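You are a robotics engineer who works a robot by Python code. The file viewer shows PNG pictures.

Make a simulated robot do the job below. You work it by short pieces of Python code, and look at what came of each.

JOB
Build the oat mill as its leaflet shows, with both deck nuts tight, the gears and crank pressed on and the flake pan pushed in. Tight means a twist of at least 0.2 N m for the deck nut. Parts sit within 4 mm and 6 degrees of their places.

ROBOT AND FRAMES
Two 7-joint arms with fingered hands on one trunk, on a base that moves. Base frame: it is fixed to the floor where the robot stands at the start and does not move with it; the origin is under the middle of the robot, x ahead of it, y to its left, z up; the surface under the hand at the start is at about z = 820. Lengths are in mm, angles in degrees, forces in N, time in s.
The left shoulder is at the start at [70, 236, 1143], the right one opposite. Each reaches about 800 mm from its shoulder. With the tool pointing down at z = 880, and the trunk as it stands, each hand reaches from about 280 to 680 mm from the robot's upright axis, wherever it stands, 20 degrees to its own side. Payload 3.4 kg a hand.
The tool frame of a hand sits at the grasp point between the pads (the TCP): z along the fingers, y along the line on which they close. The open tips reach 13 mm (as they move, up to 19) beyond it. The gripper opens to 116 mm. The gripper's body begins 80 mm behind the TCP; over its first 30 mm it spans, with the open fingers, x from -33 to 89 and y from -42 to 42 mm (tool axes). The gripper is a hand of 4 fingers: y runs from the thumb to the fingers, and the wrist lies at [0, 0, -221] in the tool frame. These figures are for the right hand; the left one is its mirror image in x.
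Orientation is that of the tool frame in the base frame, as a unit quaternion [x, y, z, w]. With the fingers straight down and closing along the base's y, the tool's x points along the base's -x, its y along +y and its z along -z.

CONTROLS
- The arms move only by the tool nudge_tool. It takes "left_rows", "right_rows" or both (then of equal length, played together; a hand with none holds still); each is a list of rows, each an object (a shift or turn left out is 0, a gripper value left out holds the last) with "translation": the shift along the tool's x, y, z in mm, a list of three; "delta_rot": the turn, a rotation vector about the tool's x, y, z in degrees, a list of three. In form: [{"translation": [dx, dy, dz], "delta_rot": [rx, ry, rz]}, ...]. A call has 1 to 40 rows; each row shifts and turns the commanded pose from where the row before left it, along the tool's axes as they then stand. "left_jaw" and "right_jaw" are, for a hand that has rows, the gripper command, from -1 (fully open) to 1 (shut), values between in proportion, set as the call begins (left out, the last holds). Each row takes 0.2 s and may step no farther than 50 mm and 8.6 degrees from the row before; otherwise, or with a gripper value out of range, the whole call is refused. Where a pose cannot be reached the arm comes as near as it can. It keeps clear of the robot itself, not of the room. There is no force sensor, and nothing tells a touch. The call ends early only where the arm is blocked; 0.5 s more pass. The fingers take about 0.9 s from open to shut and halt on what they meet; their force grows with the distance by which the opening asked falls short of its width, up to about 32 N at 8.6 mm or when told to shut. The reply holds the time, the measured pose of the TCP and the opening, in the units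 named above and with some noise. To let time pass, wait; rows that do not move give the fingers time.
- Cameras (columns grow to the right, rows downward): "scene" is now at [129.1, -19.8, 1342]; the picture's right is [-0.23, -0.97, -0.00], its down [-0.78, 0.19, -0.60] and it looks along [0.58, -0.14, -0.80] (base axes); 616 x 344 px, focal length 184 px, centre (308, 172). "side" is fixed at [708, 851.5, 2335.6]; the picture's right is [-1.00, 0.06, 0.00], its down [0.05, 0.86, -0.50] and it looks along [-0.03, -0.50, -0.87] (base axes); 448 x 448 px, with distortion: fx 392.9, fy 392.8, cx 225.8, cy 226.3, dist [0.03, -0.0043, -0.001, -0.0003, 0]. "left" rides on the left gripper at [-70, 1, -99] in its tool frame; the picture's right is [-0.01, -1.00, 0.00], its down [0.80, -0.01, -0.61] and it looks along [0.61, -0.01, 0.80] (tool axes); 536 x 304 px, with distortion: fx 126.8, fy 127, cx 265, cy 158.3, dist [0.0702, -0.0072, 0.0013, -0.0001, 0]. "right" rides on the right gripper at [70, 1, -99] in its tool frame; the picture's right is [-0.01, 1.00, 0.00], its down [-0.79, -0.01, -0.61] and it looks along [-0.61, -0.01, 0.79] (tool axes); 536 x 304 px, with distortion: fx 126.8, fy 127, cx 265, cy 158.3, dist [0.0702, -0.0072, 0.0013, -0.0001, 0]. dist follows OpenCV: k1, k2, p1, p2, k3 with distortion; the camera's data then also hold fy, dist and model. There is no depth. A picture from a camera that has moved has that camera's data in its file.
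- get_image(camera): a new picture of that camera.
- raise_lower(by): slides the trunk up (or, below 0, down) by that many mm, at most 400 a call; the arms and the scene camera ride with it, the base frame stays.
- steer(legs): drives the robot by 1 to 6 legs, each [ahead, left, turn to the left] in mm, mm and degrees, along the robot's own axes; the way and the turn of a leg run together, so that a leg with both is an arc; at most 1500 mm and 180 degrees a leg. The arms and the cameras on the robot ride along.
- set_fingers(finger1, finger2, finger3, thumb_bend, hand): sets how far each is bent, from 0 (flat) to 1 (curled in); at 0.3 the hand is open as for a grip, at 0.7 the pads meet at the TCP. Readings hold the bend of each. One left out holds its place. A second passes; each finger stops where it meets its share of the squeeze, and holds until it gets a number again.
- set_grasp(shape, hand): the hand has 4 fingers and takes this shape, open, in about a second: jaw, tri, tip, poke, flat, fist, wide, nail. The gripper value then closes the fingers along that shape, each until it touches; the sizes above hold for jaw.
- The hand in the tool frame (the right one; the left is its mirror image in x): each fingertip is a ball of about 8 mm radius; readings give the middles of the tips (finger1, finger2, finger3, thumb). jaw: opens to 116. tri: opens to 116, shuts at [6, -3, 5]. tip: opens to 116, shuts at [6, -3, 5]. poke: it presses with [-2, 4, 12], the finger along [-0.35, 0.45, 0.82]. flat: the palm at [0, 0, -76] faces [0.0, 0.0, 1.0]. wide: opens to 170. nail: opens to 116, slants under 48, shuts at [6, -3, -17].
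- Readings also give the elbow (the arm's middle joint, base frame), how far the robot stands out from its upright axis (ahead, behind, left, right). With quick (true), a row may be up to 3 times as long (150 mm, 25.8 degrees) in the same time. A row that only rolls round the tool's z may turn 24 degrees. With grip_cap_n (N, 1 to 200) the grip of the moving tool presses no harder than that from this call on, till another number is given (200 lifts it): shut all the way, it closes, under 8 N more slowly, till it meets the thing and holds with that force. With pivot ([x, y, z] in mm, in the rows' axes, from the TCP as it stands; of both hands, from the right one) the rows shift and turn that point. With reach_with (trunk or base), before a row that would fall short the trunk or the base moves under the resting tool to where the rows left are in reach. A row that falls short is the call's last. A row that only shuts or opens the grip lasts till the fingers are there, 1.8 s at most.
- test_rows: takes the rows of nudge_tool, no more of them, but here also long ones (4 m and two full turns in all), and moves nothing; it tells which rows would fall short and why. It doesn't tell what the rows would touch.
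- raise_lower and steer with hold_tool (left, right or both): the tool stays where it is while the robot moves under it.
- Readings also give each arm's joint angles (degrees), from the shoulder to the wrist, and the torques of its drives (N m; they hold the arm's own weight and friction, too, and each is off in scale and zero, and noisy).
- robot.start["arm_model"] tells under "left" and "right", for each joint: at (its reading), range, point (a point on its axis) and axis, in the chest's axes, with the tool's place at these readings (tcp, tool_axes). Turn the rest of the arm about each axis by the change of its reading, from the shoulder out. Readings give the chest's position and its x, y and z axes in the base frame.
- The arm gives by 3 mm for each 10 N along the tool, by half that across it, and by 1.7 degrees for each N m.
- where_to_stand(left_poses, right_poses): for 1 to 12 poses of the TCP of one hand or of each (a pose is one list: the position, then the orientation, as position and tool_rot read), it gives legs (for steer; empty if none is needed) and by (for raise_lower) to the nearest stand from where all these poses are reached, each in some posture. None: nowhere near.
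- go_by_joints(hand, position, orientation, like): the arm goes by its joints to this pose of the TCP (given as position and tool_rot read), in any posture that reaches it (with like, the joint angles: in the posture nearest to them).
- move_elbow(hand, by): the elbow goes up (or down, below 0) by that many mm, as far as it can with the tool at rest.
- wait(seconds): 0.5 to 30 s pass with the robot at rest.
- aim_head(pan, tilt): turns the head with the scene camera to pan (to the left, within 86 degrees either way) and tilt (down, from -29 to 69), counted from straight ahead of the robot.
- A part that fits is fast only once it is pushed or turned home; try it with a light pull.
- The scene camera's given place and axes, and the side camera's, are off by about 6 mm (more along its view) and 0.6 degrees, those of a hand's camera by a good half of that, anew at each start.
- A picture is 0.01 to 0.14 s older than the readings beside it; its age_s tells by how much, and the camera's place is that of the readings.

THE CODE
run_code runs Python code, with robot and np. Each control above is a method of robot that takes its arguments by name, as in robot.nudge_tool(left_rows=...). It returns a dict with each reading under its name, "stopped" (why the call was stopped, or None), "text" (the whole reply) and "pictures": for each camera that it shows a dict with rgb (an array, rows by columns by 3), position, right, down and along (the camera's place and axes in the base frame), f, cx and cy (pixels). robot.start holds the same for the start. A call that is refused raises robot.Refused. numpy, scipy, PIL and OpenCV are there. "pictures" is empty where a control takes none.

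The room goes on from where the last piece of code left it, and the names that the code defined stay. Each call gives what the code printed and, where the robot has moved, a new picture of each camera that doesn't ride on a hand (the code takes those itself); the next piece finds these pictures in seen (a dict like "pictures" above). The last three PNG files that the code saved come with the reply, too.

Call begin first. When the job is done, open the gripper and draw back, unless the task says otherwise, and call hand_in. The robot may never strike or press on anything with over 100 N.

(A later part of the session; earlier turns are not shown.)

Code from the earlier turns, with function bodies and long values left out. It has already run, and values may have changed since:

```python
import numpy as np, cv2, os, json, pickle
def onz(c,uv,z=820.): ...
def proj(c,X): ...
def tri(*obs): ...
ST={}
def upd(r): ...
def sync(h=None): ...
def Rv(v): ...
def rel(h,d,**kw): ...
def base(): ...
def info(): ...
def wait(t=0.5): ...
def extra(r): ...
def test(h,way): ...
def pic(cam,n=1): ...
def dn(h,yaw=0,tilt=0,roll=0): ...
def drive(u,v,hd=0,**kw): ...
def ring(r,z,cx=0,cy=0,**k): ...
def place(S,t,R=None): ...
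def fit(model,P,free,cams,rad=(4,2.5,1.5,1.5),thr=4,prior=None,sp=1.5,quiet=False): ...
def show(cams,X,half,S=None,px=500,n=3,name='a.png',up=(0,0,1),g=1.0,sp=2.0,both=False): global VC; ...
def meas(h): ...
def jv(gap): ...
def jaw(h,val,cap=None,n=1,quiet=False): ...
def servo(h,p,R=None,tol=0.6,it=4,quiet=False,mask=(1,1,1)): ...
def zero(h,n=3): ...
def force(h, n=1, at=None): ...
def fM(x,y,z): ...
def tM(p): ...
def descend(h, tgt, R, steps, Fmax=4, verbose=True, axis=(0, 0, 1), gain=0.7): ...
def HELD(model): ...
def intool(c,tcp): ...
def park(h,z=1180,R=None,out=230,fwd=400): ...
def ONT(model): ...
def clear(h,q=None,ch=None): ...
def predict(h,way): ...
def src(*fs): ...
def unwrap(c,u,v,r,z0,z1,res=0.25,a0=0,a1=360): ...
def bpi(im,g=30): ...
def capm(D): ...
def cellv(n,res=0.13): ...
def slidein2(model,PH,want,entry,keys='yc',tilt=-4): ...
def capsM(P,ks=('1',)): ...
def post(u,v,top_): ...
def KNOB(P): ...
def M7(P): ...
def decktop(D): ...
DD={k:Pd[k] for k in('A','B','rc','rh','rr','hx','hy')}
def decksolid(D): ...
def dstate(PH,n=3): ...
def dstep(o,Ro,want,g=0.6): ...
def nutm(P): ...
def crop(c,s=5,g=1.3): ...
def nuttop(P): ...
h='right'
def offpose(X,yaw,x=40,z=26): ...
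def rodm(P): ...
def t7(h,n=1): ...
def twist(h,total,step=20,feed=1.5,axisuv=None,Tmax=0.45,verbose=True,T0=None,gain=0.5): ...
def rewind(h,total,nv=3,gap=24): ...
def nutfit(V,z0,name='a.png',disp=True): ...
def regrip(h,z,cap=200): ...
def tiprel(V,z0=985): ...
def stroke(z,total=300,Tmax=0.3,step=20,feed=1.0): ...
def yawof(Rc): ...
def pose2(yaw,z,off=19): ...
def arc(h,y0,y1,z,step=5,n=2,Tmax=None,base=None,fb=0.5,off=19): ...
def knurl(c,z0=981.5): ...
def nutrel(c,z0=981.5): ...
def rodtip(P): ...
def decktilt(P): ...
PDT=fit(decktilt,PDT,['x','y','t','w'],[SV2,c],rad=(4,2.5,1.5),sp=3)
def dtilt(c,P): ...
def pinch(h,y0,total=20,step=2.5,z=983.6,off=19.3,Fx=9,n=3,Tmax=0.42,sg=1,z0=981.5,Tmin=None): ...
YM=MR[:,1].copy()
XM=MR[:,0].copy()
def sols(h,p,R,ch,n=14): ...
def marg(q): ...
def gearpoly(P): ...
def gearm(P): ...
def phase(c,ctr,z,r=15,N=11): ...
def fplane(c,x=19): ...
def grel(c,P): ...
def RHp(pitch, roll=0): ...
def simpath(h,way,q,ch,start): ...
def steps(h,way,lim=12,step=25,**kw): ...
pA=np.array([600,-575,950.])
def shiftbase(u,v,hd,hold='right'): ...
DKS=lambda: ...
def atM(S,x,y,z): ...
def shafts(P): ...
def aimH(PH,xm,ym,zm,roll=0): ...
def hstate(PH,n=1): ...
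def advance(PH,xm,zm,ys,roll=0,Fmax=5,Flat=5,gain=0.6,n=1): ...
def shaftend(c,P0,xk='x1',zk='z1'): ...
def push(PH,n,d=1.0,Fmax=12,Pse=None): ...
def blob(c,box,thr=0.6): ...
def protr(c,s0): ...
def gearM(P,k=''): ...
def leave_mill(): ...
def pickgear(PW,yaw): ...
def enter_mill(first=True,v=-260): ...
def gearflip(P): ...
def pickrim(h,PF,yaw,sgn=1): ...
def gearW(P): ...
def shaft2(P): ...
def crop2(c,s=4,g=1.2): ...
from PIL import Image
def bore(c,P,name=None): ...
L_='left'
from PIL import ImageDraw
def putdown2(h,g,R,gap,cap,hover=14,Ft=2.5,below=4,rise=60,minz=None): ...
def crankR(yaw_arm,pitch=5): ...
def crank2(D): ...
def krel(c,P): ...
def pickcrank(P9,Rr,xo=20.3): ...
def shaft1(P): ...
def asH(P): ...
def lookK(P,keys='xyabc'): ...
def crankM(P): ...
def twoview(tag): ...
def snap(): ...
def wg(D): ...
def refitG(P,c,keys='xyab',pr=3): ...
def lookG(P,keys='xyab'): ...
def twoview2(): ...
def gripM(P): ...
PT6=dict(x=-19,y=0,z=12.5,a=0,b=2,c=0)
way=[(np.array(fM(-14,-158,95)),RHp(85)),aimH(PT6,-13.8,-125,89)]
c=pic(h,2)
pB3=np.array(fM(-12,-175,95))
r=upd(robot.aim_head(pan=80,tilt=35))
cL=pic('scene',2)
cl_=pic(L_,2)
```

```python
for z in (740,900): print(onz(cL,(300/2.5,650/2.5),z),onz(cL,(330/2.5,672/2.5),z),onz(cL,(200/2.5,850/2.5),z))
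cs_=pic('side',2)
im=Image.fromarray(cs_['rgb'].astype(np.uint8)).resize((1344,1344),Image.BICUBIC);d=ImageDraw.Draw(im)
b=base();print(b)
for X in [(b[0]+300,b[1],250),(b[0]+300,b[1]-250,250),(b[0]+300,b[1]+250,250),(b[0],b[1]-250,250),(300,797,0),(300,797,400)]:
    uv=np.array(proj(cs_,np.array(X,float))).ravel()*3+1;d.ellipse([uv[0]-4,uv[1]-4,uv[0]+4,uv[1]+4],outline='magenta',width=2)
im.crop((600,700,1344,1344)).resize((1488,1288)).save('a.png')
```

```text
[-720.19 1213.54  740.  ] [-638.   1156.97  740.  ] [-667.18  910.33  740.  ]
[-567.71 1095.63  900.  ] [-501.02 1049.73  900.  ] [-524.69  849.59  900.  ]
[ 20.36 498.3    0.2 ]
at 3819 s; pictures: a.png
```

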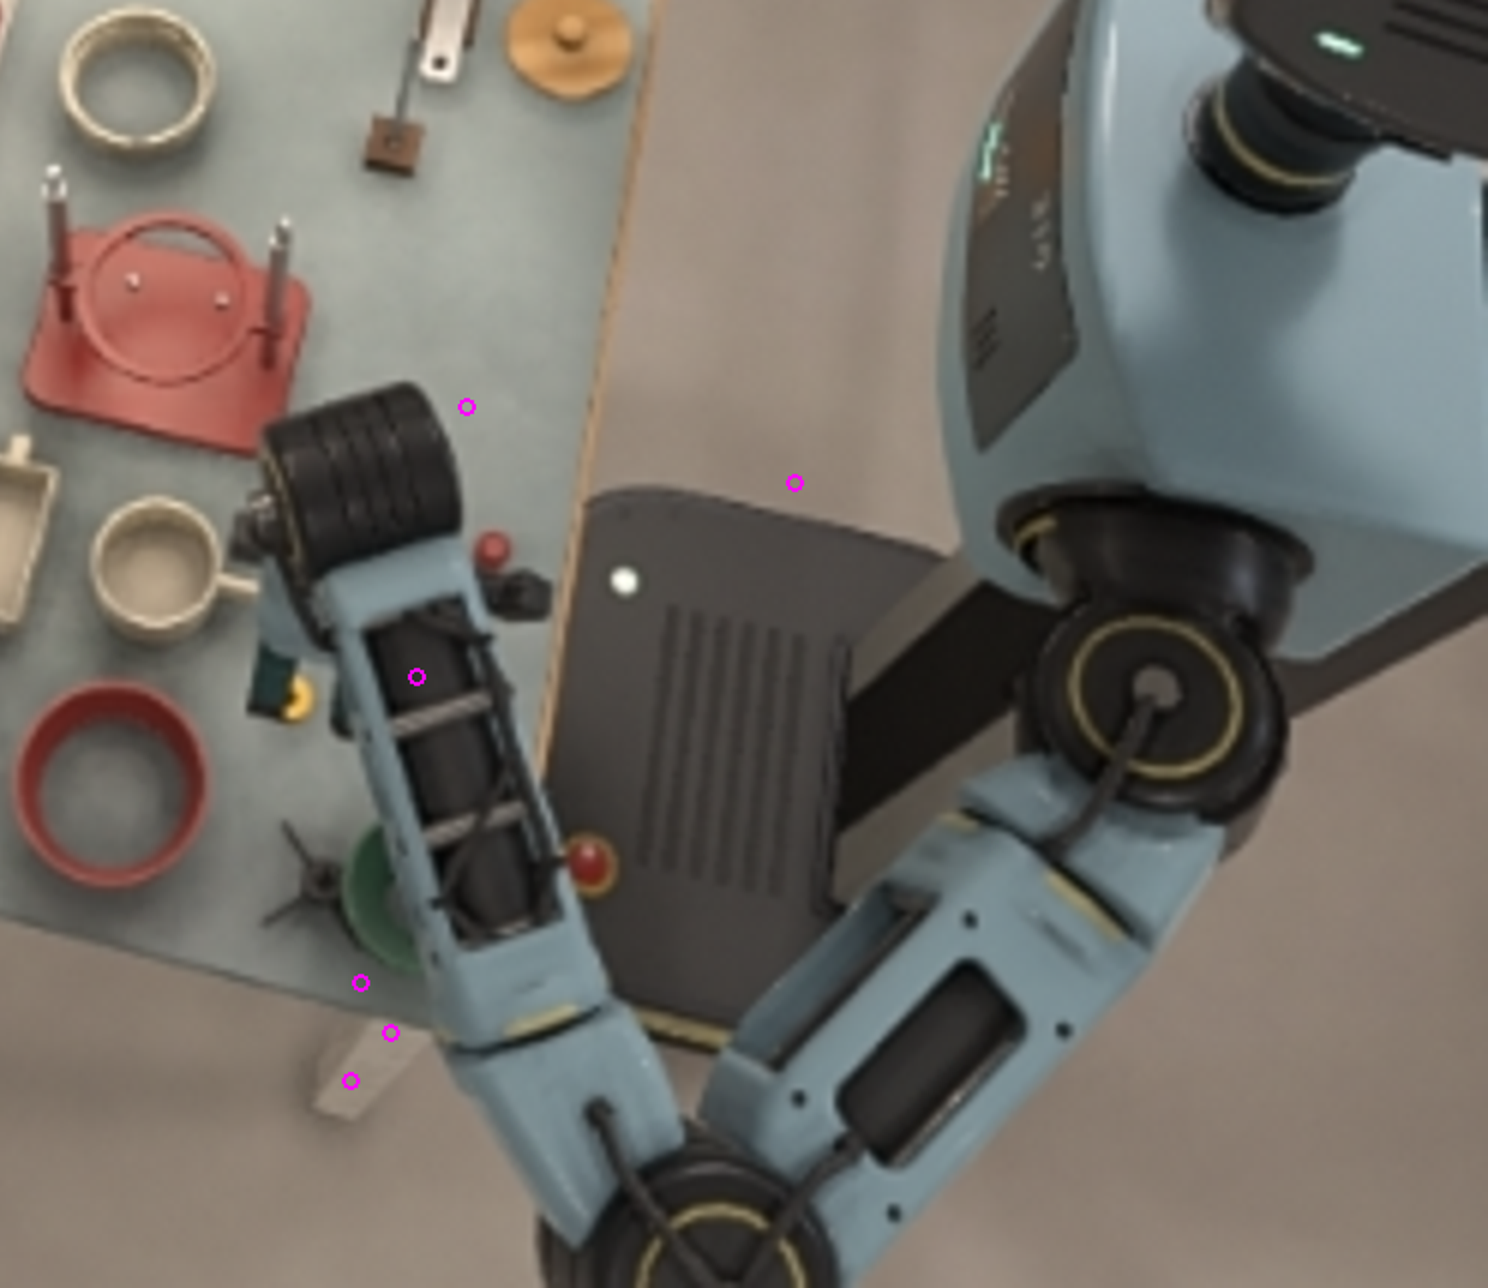

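```python
drive(0,540,35);info()
r=upd(robot.aim_head(pan=0,tilt=60))
way=[(np.array([400,700,1120.]),dn(h,35)),(np.array([340,760,990.]),dn(h,60))]
test(h,way);predict(h,way)
steps(h,way,lim=15,step=25,jaw=-1,cap=200)
h1=pic(h,3)
steps(h,[(np.array([400,745,975.]),dn(h,0))],lim=15,step=25)
h2=pic(h,3)
steps(h,[(np.array([370,700,970.]),dn(h,-60))],lim=15,step=25)
h3=pic(h,3)
show([h1,h2,h3],(328,775,850),90,None,px=600,n=3,g=1.5)
```

```text
base [ -4.64 540.18  36.6 ]
base [ -4.64 540.18  36.6 ] chest z 1362.3 travel [-869.0, 71.0] t 3822.3
left [ 183.66  958.69 1200.6 ] z [0.0, 0.0, -1.0] x [0.803, 0.595, 0.0] elbow [ -97.35 1039.19 1334.8 ] q [74.1, 61.0, -60.9, 122.2, 91.4, -106.7, -30.7] gap 45.7 jaw
right [ 454.63  588.62 1199.51] z [0.002, 0.001, -1.0] x [-0.806, -0.592, -0.002] elbow [ 451.39  297.9  1326.  ] q [70.4, 61.2, -57.2, 122.8, 90.2, -108.0, -30.8] gap 30.2 jaw
every row is in reach
predict True [ 60.  22. -83.  98.  62. -89. -39.] {'up': 130, 'el': 115, 'fore': 140, 'hand': 213, 'cam': 254, 'wall': 390}
[69.1, 37.3, -71.4, 112.7, 76.6, -101.6, -17.2] {'up': 182, 'el': 167, 'fore': 192, 'hand': 246, 'cam': 280, 'wall': 392} el [ 459.  409. 1286.]
[61.7, 22.2, -85.2, 97.7, 63.3, -86.9, -38.2] {'up': 135, 'el': 120, 'fore': 145, 'hand': 284, 'cam': 279, 'wall': 423} el [ 430.  470. 1240.]
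[55.3, 27.5, -77.6, 93.5, 59.2, -87.0, 10.1] {'up': 121, 'el': 106, 'fore': 127, 'hand': 242, 'cam': 302, 'wall': 424} el [ 429.  440. 1221.]
[44.0, 32.6, -69.9, 107.0, 51.6, -93.3, 72.6] {'up': 112, 'el': 97, 'fore': 113, 'hand': 216, 'cam': 318, 'wall': 440} el [ 413.  397. 1195.]
at 3833 s; pictures: scene, side, a.png
```

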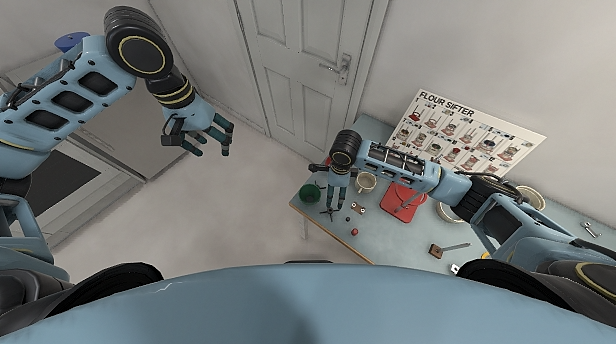

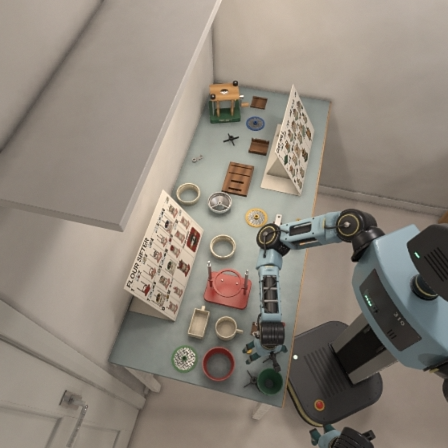

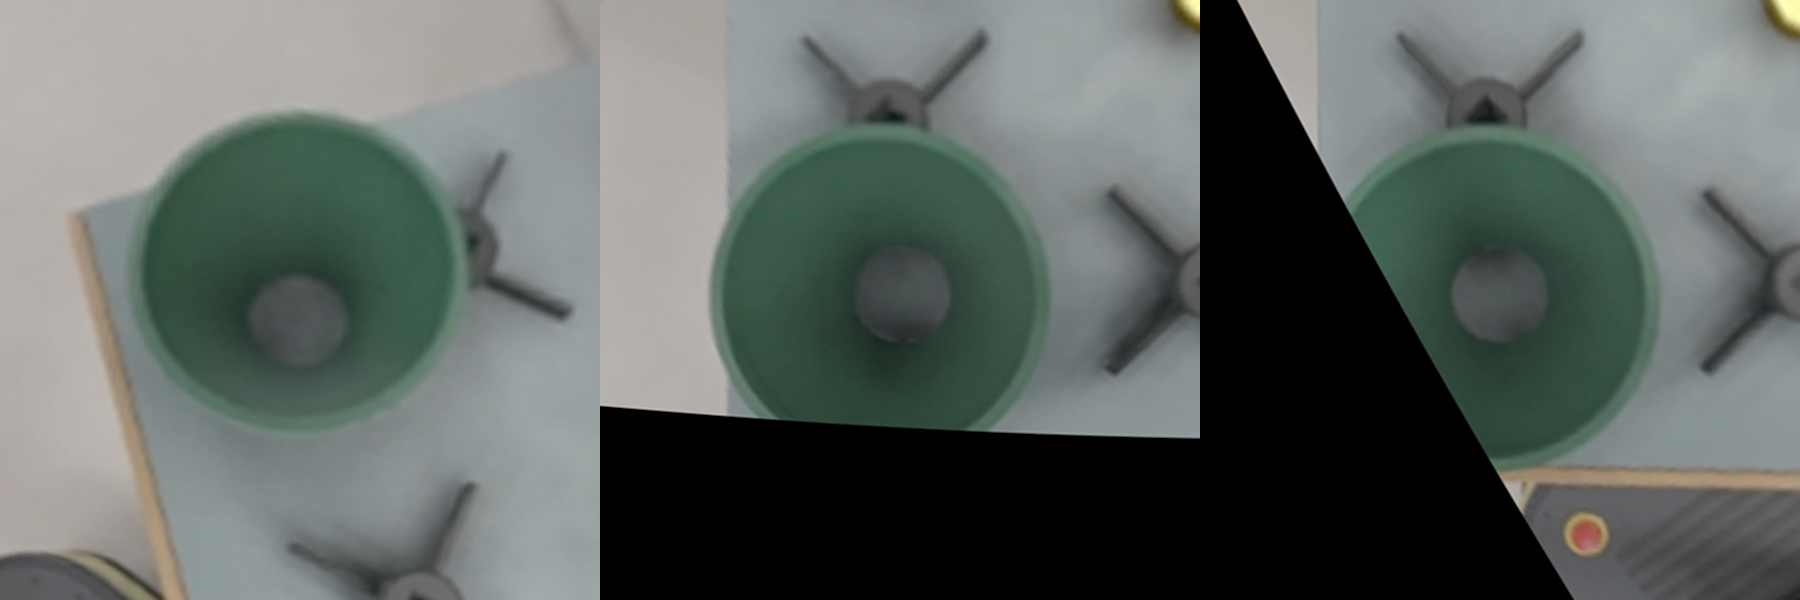

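```python
steps(h,[(np.array([345,670,975.]),dn(h,20)),(np.array([330,650,940.]),dn(h,90)@Rv([0,-15,0])),(np.array([330,660,905.]),dn(h,90)@Rv([0,-25,0]))],lim=15,step=25)
h4=pic(h,4);print(h4['position'])
def hop(D): return [ring(D['R'],D['H']),ring(D['Ri'],D['H']),ring(D['rb'],0)]
HOP=ONT(hop)
PHp=dict(u=328,v=775,z=820.6,yaw=0,R=44,Ri=41,H=65,rb=16)
X=tri([(h1,proj(h1,np.array([328,775,885.]))),(h2,proj(h2,np.array([328,775,885.])))])
PHp=fit(HOP,PHp,['u','v','R','Ri','H','rb'],[h1,h2,h3,h4],rad=(8,5,3,2,1.2),sp=2.0)
show([h1,h2,h4],(328,775,855),70,HOP(PHp),px=600,n=3,g=1.5,both=True)
```

```text
[52.1, 39.5, -82.7, 116.0, 56.2, -87.1, 2.3] {'up': 140, 'el': 125, 'fore': 133, 'hand': 202, 'cam': 261, 'wall': 418} el [ 434.  379. 1226.]
[55.4, 51.8, -98.7, 124.5, 43.3, -61.1, -61.0] {'up': 186, 'el': 171, 'fore': 131, 'hand': 169, 'cam': 160, 'wall': 415} el [ 440.  326. 1248.]
[47.8, 53.6, -99.4, 120.3, 29.5, -46.4, -57.4] {'up': 187, 'el': 172, 'fore': 110, 'hand': 147, 'cam': 160, 'wall': 428} el [ 427.  309. 1236.]
[325.15 558.97 964.11]
Traceback (most recent call last):
  File "code378", line 7, in <module>
    X=tri([(h1,proj(h1,np.array([328,775,885.]))),(h2,proj(h2,np.array([328,775,885.])))])
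TypeError: tuple indices must be integers or slices, not str
at 3838 s; pictures: scene, side
```

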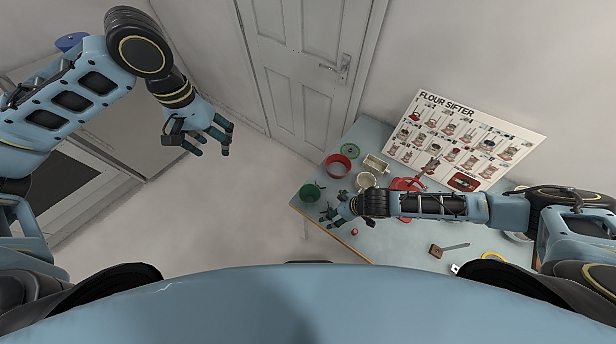

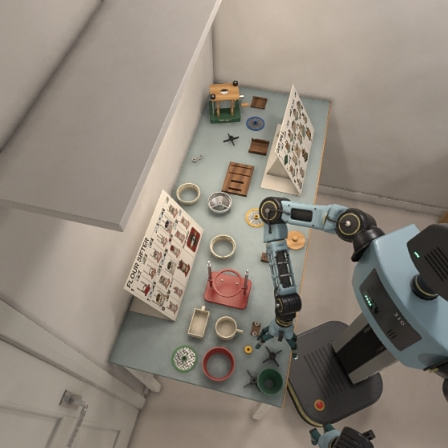

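```python
PHp=fit(HOP,PHp,['u','v','R','Ri','H','rb'],[h1,h2,h3,h4],rad=(8,5,3,2,1.2),sp=2.0)
show([h1,h2,h4],(328,775,855),70,HOP(PHp),px=600,n=3,g=1.5,both=True)
```

```text
fit u=328.8(0.2) v=777.4(0.1) R=41.5(0.2) Ri=41.5(0.2) H=60.5(0.3) rb=16.2(0.3) n 709 med 0.21
at 3838 s; pictures: a.png
```

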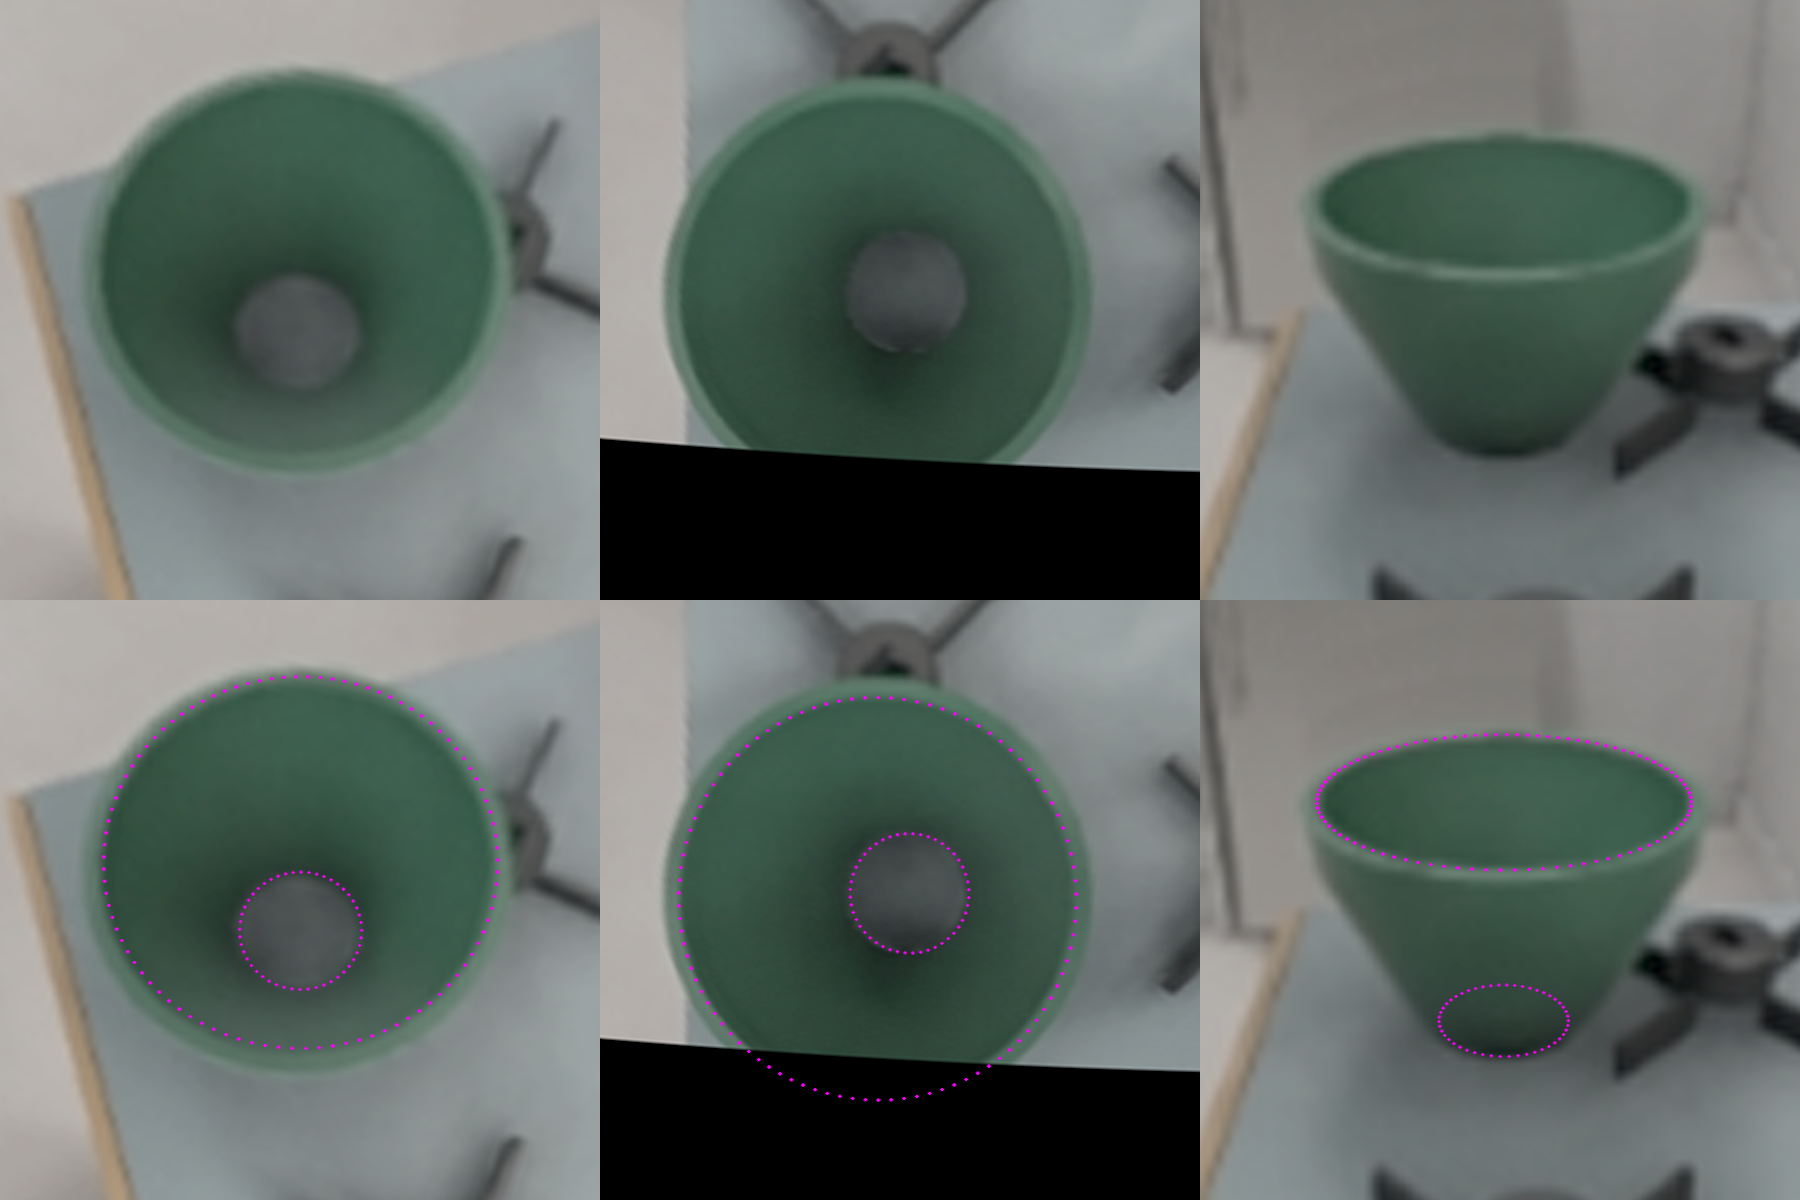

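```python
PHp['R']=44.5
Rh=dn(h,35);gh=np.array([PHp['u'],PHp['v'],820.6+52.5+4.4])
steps(h,[(np.array([335,665,960.]),dn(h,70)),(gh+[0,0,85],Rh),(gh+[0,0,45],Rh)],lim=15,step=20,jaw=jv(102),cap=200)
servo(h,gh+[0,0,35],Rh,tol=0.8);zero(h)
c=pic(h,3);Q=fit(HOP,PHp,['u','v'],[c],rad=(2,1.2,1.0),sp=2.0)
gh[:2]=[Q['u'],Q['v']]
ok=descend(h,gh,Rh,[22,12,5,0],Fmax=5,gain=0.6,verbose=False);servo(h,gh,Rh,tol=0.8);print(ok,clear(h))
jaw(h,jv(86),cap=7);jaw(h,1,cap=7);jaw(h,1,cap=14)
HOPH=HELD(hop);m=meas(h);PHh={k:PHp[k] for k in ['R','Ri','H','rb']};t=m[1].T@(np.array([Q['u'],Q['v'],820.6])-m[0]);PHh.update(x=t[0],y=t[1],z=t[2],a=0,b=0,c=0,R0=m[1].T);print(t)
rel(h,(0,0,12),step=4);wait(1)
c=pic(h,3);PHh1=fit(HOPH,PHh,list('xyzab'),[intool(c,c['tcp'])],rad=(2.5,1.5,1.2),prior={k:3 for k in 'xyzab'},sp=2.0);print(ST['right_fingertips'],force(h))
show([intool(c,c['tcp'])],(0,0,15),70,HOPH(PHh1),px=700,n=1,both=True,g=1.5,up=(1,0,0))
```

```text
[58.4, 39.9, -92.5, 115.9, 57.7, -80.6, -43.9] {'up': 150, 'el': 135, 'fore': 137, 'hand': 202, 'cam': 200, 'wall': 410} el [ 442.  385. 1244.]
[57.3, 16.4, -84.5, 91.0, 58.5, -86.6, -14.2] {'up': 126, 'el': 111, 'fore': 136, 'hand': 307, 'cam': 334, 'wall': 442} el [ 410.  489. 1218.]
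[54.1, 15.8, -86.5, 86.1, 55.7, -81.6, -16.6] {'up': 117, 'el': 102, 'fore': 127, 'hand': 302, 'cam': 328, 'wall': 451} el [ 402.  487. 1206.]
servo right [328.77 777.91 912.7 ] e [ 0.07 -0.54 -0.2 ] [ 0.23  0.01 -0.05] n 1
fit u=328.8(0.1) v=776.9(0.1) n 188 med 0.13
servo right [329.24 777.78 876.31] e [-0.47 -0.89  1.19] [ 0.12  0.05 -0.33] n 4
True {'up': 114, 'el': 99, 'fore': 124, 'hand': 304, 'cam': 330, 'wall': 467}
right jaw -0.48 gap 85.3 tips [[18.7, 50.8, 4.9], [-19.9, 51.3, 3.5], [-19.8, -50.8, 3.6], [17.9, -49.6, 5.0]]
right jaw 1 gap 75.9 tips [[18.9, 47.4, 4.6], [-19.6, 46.1, 3.9], [-19.4, -46.5, 4.3], [18.6, -46.8, 4.5]]
right jaw 1 gap 74.7 tips [[19.4, 46.1, 5.2], [-19.6, 46.1, 3.9], [-19.2, -45.3, 4.2], [18.4, -45.9, 4.7]]
[ 0.81 -0.3  55.86]
fit x=1.0(0.4) y=0.8(0.3) z=56.6(0.4) a=0.2(0.4) b=0.0(0.4) n 145 med 0.15
[[19.4, 46.1, 5.2], [-19.6, 46.1, 3.9], [-19.2, -45.3, 4.2], [18.4, -45.9, 4.7]] [ 0.18  0.15 -0.89]
at 3856 s; pictures: scene, side, a.png
```

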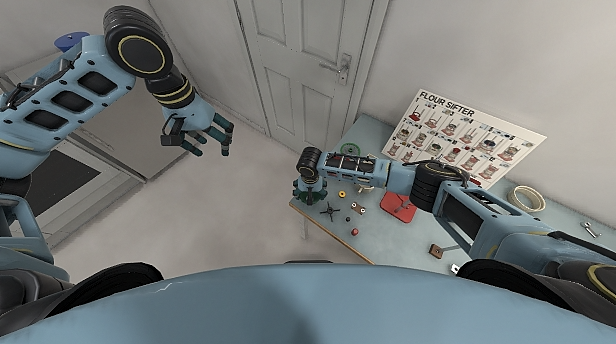

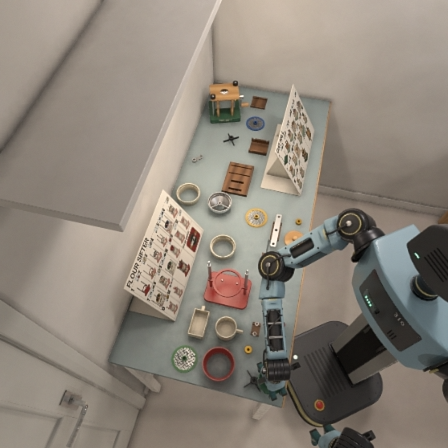

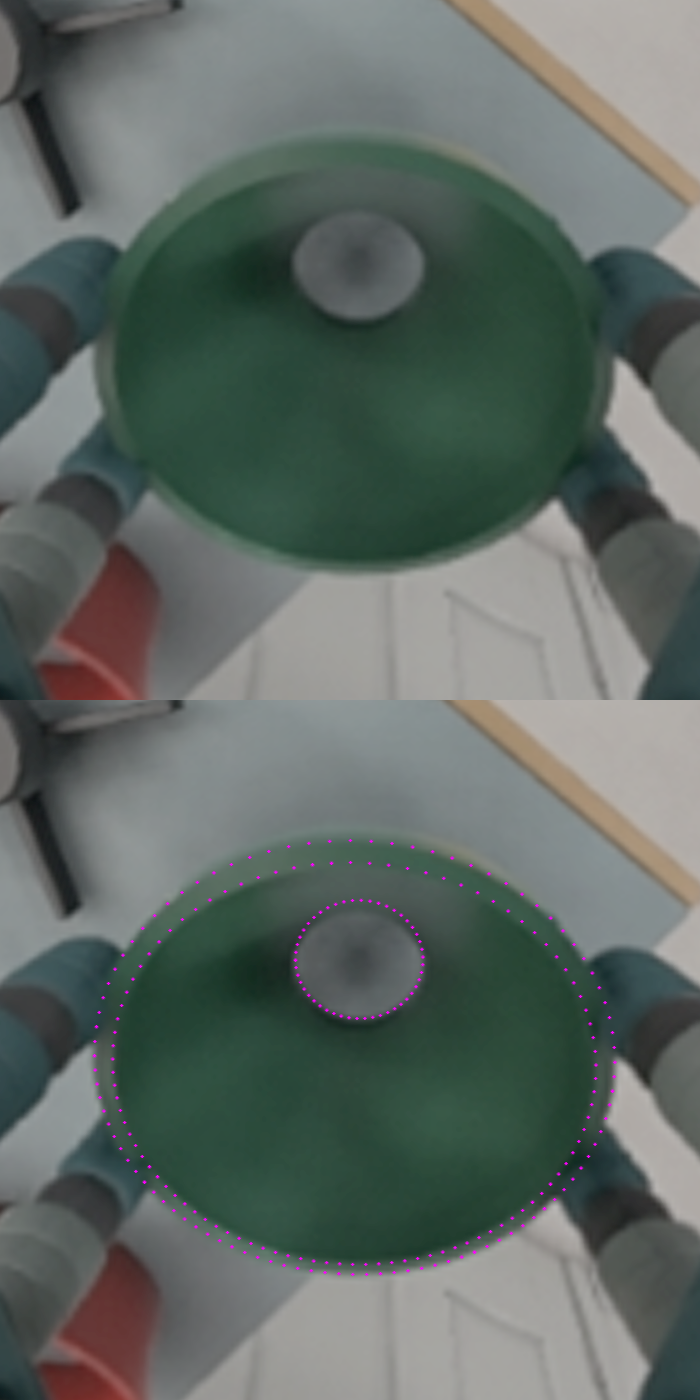

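```python
def refitHop(P,c=None):
    c=c or pic(h,2)
    return fit(HOPH,P,list('xyzab'),[intool(c,c['tcp'])],rad=(2.5,1.5,1.2),prior={k:3 for k in 'xyzab'},sp=2.0)
steps(h,[(gh+[5,-5,90],Rh),(np.array([390,700,1140.]),Rh),(np.array([452,590,1205.]),Rh)],lim=15,step=22)
PHh1=refitHop(PHh1)
drive(20,430,10);drive(45,-100,20);PHh1=refitHop(PHh1)
drive(60,-150,40);drive(197,-216,40);info()
r=upd(robot.aim_head(pan=-55,tilt=50))
PHh1=refitHop(PHh1)
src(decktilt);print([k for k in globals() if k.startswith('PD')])
Rm=dn(h,20)
way=[(np.array([750,-380,1160.]),Rm),(np.array(fM(0,0,118.3+57+50)),Rm),(np.array(fM(0,0,118.3+52)),Rm)];test(h,way);predict(h,way)
```

```text
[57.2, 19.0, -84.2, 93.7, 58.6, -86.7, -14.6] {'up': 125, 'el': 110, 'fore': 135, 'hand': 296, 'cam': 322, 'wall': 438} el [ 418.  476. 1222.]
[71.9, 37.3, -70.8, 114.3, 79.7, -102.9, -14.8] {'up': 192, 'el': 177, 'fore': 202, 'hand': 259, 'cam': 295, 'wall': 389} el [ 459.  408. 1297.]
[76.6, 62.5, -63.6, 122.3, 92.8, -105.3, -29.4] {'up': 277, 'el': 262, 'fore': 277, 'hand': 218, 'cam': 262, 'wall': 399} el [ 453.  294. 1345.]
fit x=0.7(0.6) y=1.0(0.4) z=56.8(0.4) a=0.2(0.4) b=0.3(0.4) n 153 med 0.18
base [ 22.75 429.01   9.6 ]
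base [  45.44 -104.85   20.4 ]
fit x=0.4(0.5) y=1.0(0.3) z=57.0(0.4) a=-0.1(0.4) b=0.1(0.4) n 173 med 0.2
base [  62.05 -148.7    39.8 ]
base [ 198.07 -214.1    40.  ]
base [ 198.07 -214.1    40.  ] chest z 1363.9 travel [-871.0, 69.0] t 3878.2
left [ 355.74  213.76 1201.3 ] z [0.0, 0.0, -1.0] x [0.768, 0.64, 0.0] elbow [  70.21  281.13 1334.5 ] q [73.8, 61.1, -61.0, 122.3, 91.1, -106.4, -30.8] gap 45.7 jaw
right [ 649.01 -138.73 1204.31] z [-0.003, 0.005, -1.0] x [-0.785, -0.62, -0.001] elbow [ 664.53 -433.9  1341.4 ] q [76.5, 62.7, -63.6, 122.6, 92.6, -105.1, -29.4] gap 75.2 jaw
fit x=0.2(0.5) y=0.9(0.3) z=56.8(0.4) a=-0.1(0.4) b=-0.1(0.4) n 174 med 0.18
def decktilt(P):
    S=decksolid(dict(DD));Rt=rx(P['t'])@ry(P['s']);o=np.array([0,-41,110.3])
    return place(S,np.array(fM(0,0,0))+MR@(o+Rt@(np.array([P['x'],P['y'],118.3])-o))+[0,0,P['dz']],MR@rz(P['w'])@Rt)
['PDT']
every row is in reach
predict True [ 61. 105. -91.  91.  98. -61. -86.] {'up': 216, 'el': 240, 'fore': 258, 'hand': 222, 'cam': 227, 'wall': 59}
at 3880 s; pictures: scene, side
```

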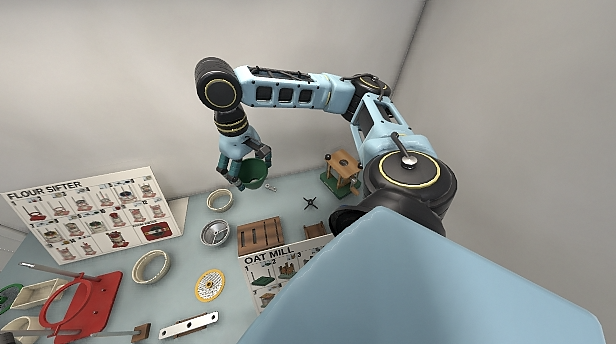

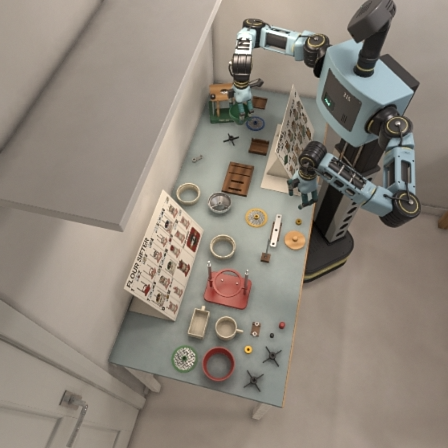

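```python
steps(h,[(np.array([730,-330,1160.]),dn(h,30)),(np.array([800,-400,1075.]),dn(h,40))],lim=15,step=22)
d1=pic(h,4);print(PDT,DD)
QD=fit(decktilt,dict(PDT,t=0,s=0,dz=0),['x','y','w'],[d1],rad=(3,2,1.2),sp=1.5)
def holeM(P): return [dict(ring(P['r'],0),t=np.array(fM(P['x'],P['y'],118.3)))]
QH=fit(holeM,dict(x=QD['x'],y=QD['y'],r=20),['x','y','r'],[d1],rad=(2,1.2,1.0),sp=1.5)
show([d1],fM(0,0,118),95,decktilt(QD),px=750,n=1,both=True,g=1.2)
```

```text
[65.4, 103.7, -65.3, 123.0, 95.1, -87.4, -59.6] {'up': 230, 'el': 256, 'fore': 279, 'hand': 249, 'cam': 235, 'wall': 74} el [ 553. -579. 1394.]
[58.0, 101.1, -74.8, 102.5, 92.3, -72.8, -88.0] {'up': 228, 'el': 250, 'fore': 269, 'hand': 285, 'cam': 259, 'wall': 81} el [ 569. -571. 1385.]
{'x': 1.0316887844620095, 'y': 0.7173862787945566, 'dz': 0, 't': 8.123388559687905, 's': 0, 'w': 1.0331975354947651} {'A': 54.98492068737799, 'B': 70.97224892575218, 'rc': 8.645224177597651, 'rh': 19.83541894569325, 'rr': 4.991064576076359, 'hx': 42, 'hy': 60, 'T': 8}
fit x=-2.0(0.1) y=-0.5(0.2) w=-0.9(0.2) n 214 med 0.21
fit x=-2.2(0.3) y=-0.6(0.3) r=20.0(0.2) n 50 med 0.13
at 3885 s; pictures: scene, side, a.png
```

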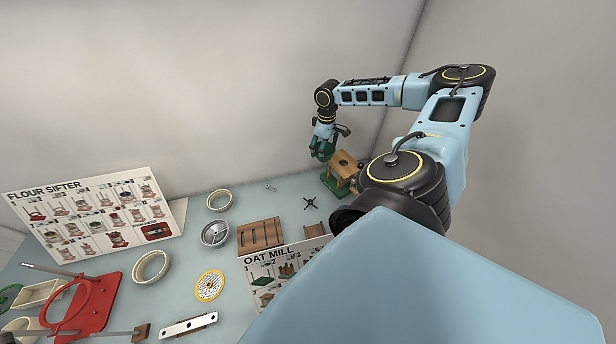

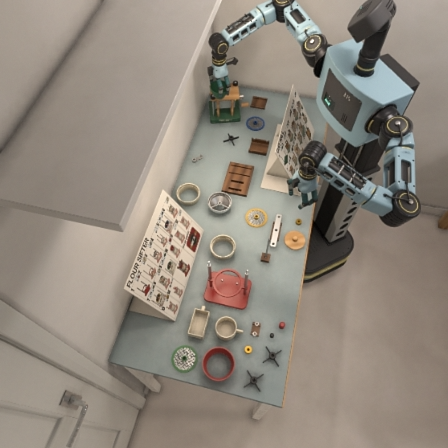

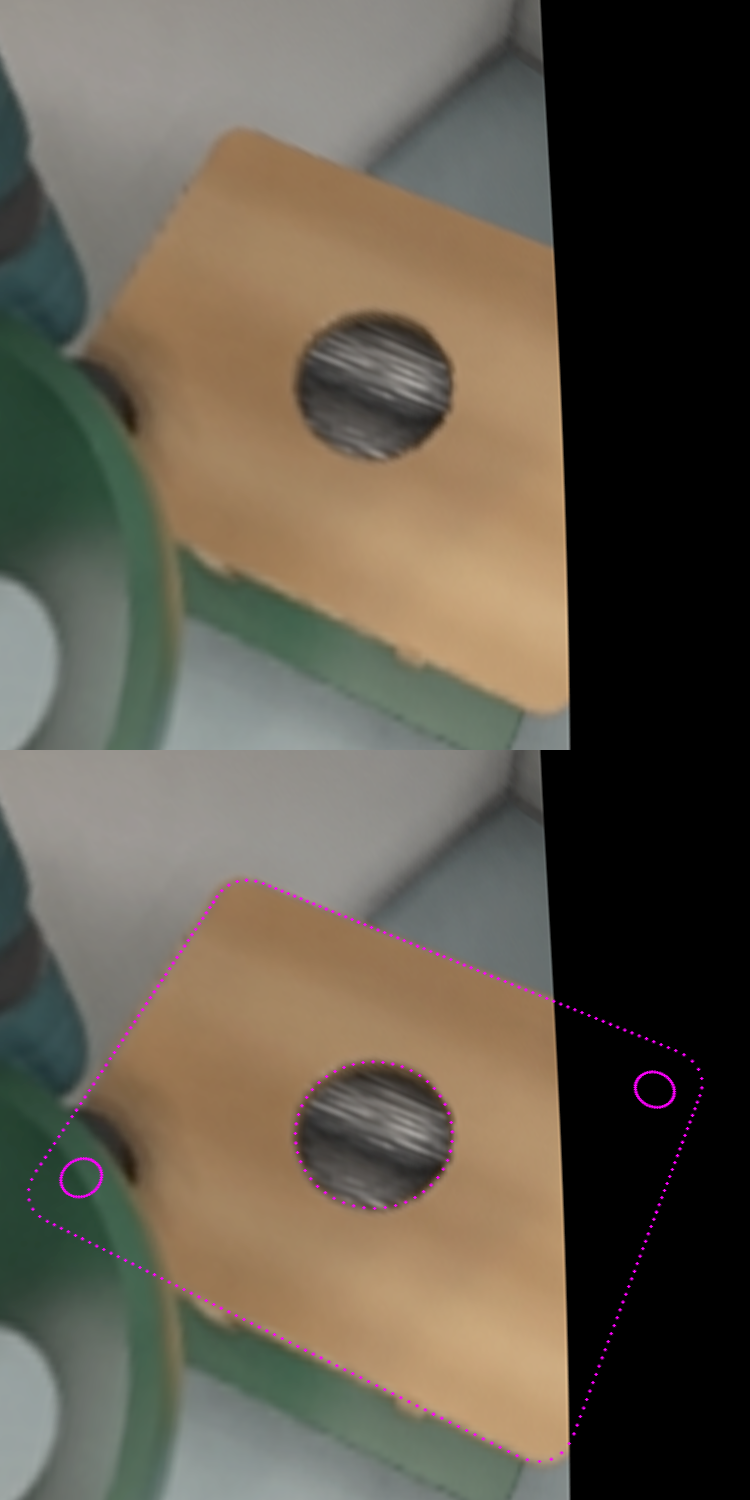

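```python
Rm=dn(h,18.75)
def hopaim(x,y,s): return np.array(fM(x,y,118.3+s))-Rm@np.array([PHh1['x'],PHh1['y'],PHh1['z']])
steps(h,[(hopaim(-1.5,-0.5,50),Rm),(hopaim(-1.5,-0.5,22),Rm)],lim=15,step=18)
servo(h,hopaim(-1.5,-0.5,18),Rm,tol=0.7)
c=pic(h,4);PHh1=refitHop(PHh1,c)
QD2=fit(decktilt,QD,['x','y','w'],[c],rad=(3,2,1.2),sp=1.5)
p,R=c['tcp'];print(tM(p+R@np.array([PHh1['x'],PHh1['y'],PHh1['z']])))
show([c],fM(0,0,125),100,decktilt(QD2)+place(HOPH(PHh1),p,R),px=800,n=1,both=True,g=1.2)
```

```text
[58.3, 110.2, -80.5, 96.1, 98.7, -68.8, -83.4] {'up': 229, 'el': 265, 'fore': 278, 'hand': 287, 'cam': 251, 'wall': 62} el [ 531. -591. 1400.]
[57.0, 108.3, -83.9, 94.5, 98.6, -63.6, -83.8] {'up': 229, 'el': 260, 'fore': 269, 'hand': 283, 'cam': 242, 'wall': 65} el [ 540. -589. 1395.]
servo right [ 802.66 -499.39 1043.62] e [ 0.79  0.56 -0.52] [-0.01  0.16  0.15] n 4
fit x=0.1(0.5) y=0.9(0.3) z=56.8(0.4) a=-0.1(0.4) b=-0.0(0.4) n 145 med 0.15
fit x=-1.4(0.4) y=-1.6(0.1) w=-0.7(0.3) n 169 med 0.3
[ -1.27  -1.13 136.86]
at 3892 s; pictures: scene, side, a.png
```

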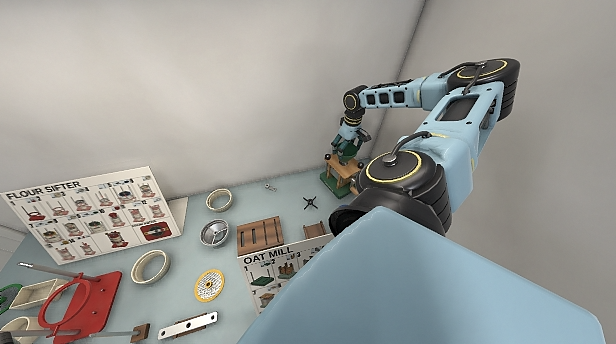

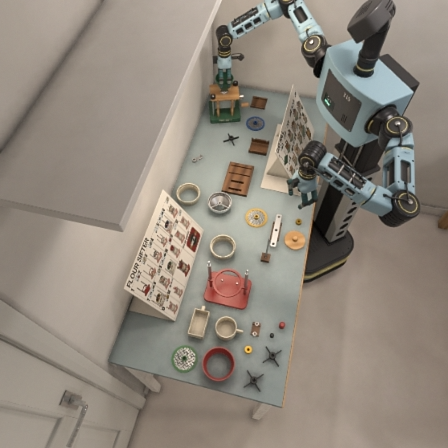

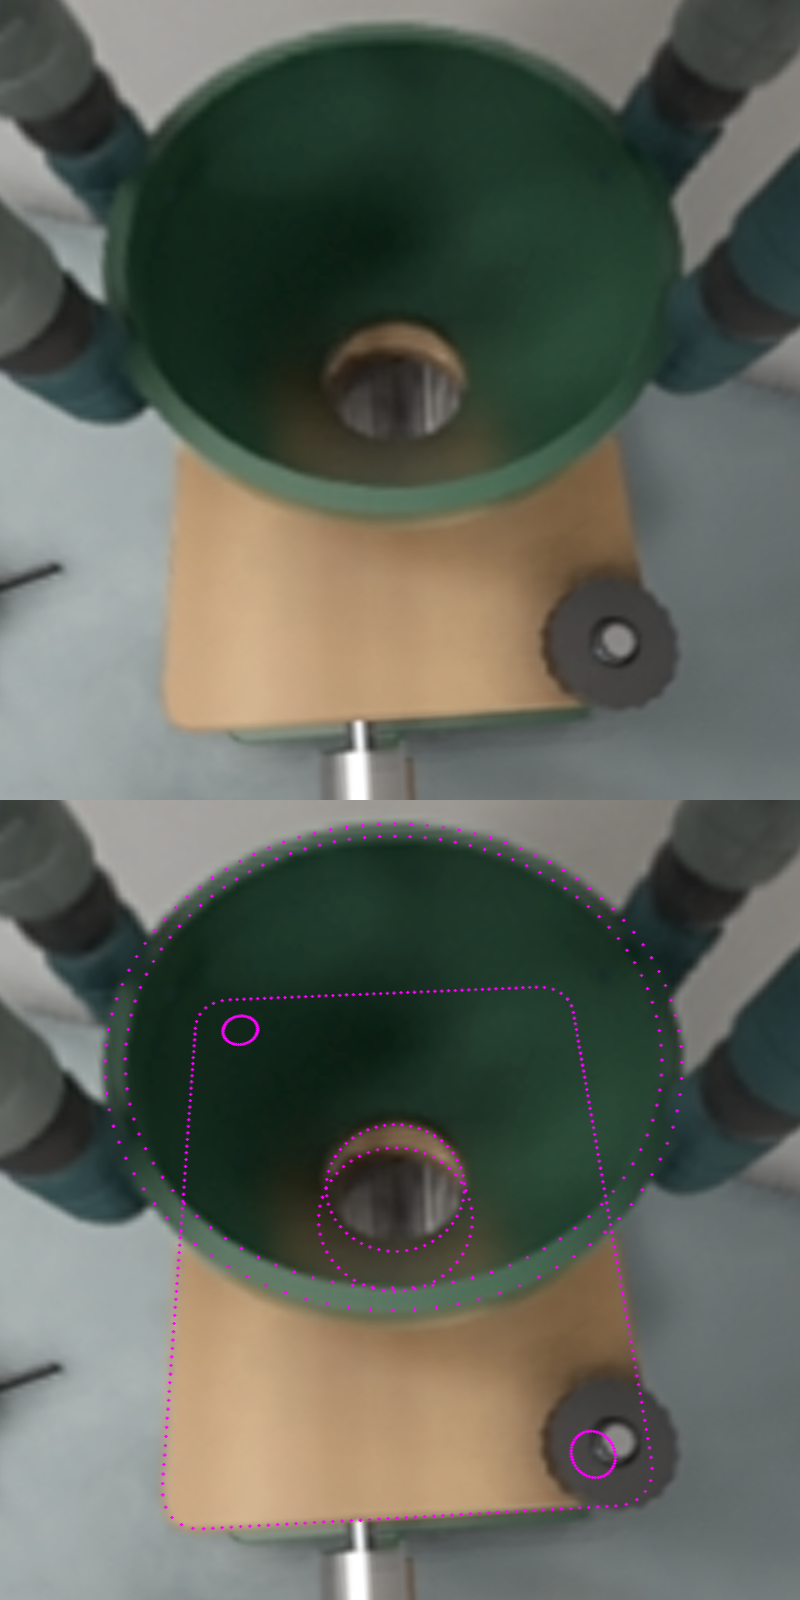

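```python
zero(h)
ok=descend(h,hopaim(-1.5,-1.4,0),Rm,[12,7,4,2,0,-1.5,-3,-4.5,-6,-7.5,-9,-10.5,-12],Fmax=5,gain=0.6)
c=pic(h,3);PHh2=refitHop(PHh1,c);p,R=c['tcp'];print(tM(p+R@np.array([PHh2['x'],PHh2['y'],PHh2['z']])))
show([c],fM(0,0,125),100,None,px=800,n=1,g=1.3)
```

```text
s 12 e [ 0.14 -0.09 11.26] F [0.08 0.15 0.19]
 s 7 e [-0.41  0.2   6.68] F [ 0.16  0.18 -0.09]
 s 4 e [-0.1   0.08  4.4 ] F [ 0.17 -0.01 -0.63]
 s 2 e [-0.15 -0.3   2.98] F [ 0.18  0.18 -0.44]
 s 0 e [-0.3   0.45 -1.01] F [-0.06  0.29  1.1 ]
 s -1.5 e [-0.08 -0.09 -1.85] F [ 0.22  0.02 -0.18]
 s -3 e [ 0.26 -0.05 -2.75] F [0.1  0.21 0.88]
 s -4.5 e [ 0.9  -0.09 -4.38] F [-0.03 -0.11  1.16]
 s -6 e [ 0.05 -0.52 -5.2 ] F [0.49 0.66 0.34]
 s -7.5 e [-0.37  0.18 -7.65] F [ 2.13 -0.38  0.32]
 s -9 e [-0.32  0.2  -7.69] F [ 1.53 -0.28  3.  ]
 s -10.5 e [ 0.4   0.93 -7.95] F [ 2.59 -1.88 10.37]
 force stop [ 2.59 -1.88 10.37]
fit x=0.0(0.7) y=0.4(0.4) z=56.6(0.5) a=0.0(0.5) b=-0.1(0.5) n 131 med 0.15
[ -1.68  -0.7  110.54]
at 3902 s; pictures: scene, side, a.png
```

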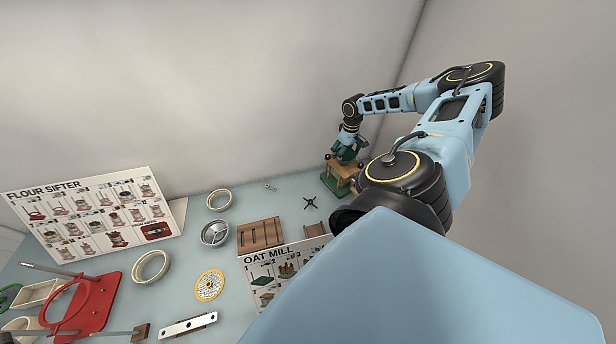

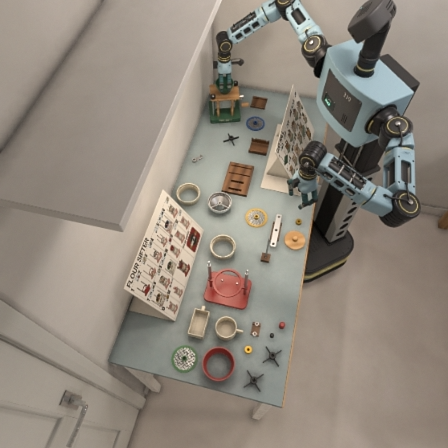

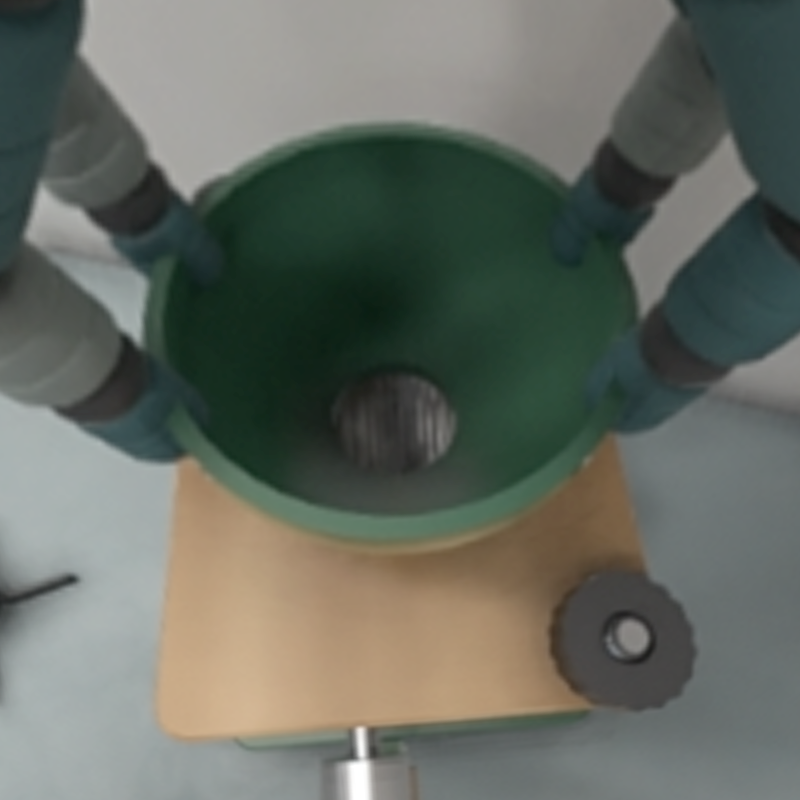

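```python
rel(h,(0,0,2.2),step=3,tol=15);print(force(h))
jaw(h,jv(100),cap=14,n=3);wait(0.6)
rel(h,(0,0,20),step=6,tol=15);rel(h,(0,0,30),step=15,tol=15)
e1=pic(h,3)
steps(h,[(np.array([800,-400,1065.]),dn(h,-30))],lim=15,step=22,jaw=-1,cap=200)
e2=pic(h,3)
steps(h,[(np.array([775,-375,1020.]),dn(h,-71)@Rv([0,-25,0]))],lim=15,step=22)
e3=pic(h,3)
def hopM(P): return place(hop(PHp),np.array(fM(P['x'],P['y'],P['z'])),Rv(P['tx']*XM+P['ty']*YM))
QHp=fit(hopM,dict(x=-1.5,y=-1,z=110.5,tx=0,ty=0),['x','y','z','tx','ty'],[e1,e2,e3],rad=(2.5,1.5,1.2),sp=2.0)
QD3=fit(decktilt,QD2,['x','y','w','dz','t','s'],[e1,e2,e3],rad=(2,1.5,1.2),sp=1.5)
show([e1,e2,e3],fM(0,0,110),110,hopM(QHp)+decktilt(QD3),px=600,n=3,g=1.3,both=True)
```

```text
[ 3.24 -0.46  5.61]
right jaw -0.72 gap 101.7 tips [[19.2, 57.9, 4.8], [-18.7, 57.5, 4.9], [-19.0, -57.5, 4.9], [17.8, -57.7, 5.4]]
[56.7, 101.2, -75.0, 102.7, 92.2, -71.6, -17.8] {'up': 225, 'el': 248, 'fore': 266, 'hand': 281, 'cam': 250, 'wall': 82} el [ 563. -571. 1381.]
[50.6, 85.9, -75.4, 111.2, 61.0, -87.5, 52.1] {'up': 209, 'el': 217, 'fore': 232, 'hand': 237, 'cam': 243, 'wall': 122} el [ 605. -533. 1336.]
fit x=-2.2(0.3) y=-1.7(0.4) z=111.1(0.2) tx=-0.2(0.4) ty=1.0(0.3) n 463 med 0.22
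fit x=-1.5(0.2) y=-1.0(0.1) w=-0.8(0.2) dz=-1.3(0.4) t=1.4(0.3) s=0.4(0.4) n 652 med 0.2
at 3910 s; pictures: scene, side, a.png
```

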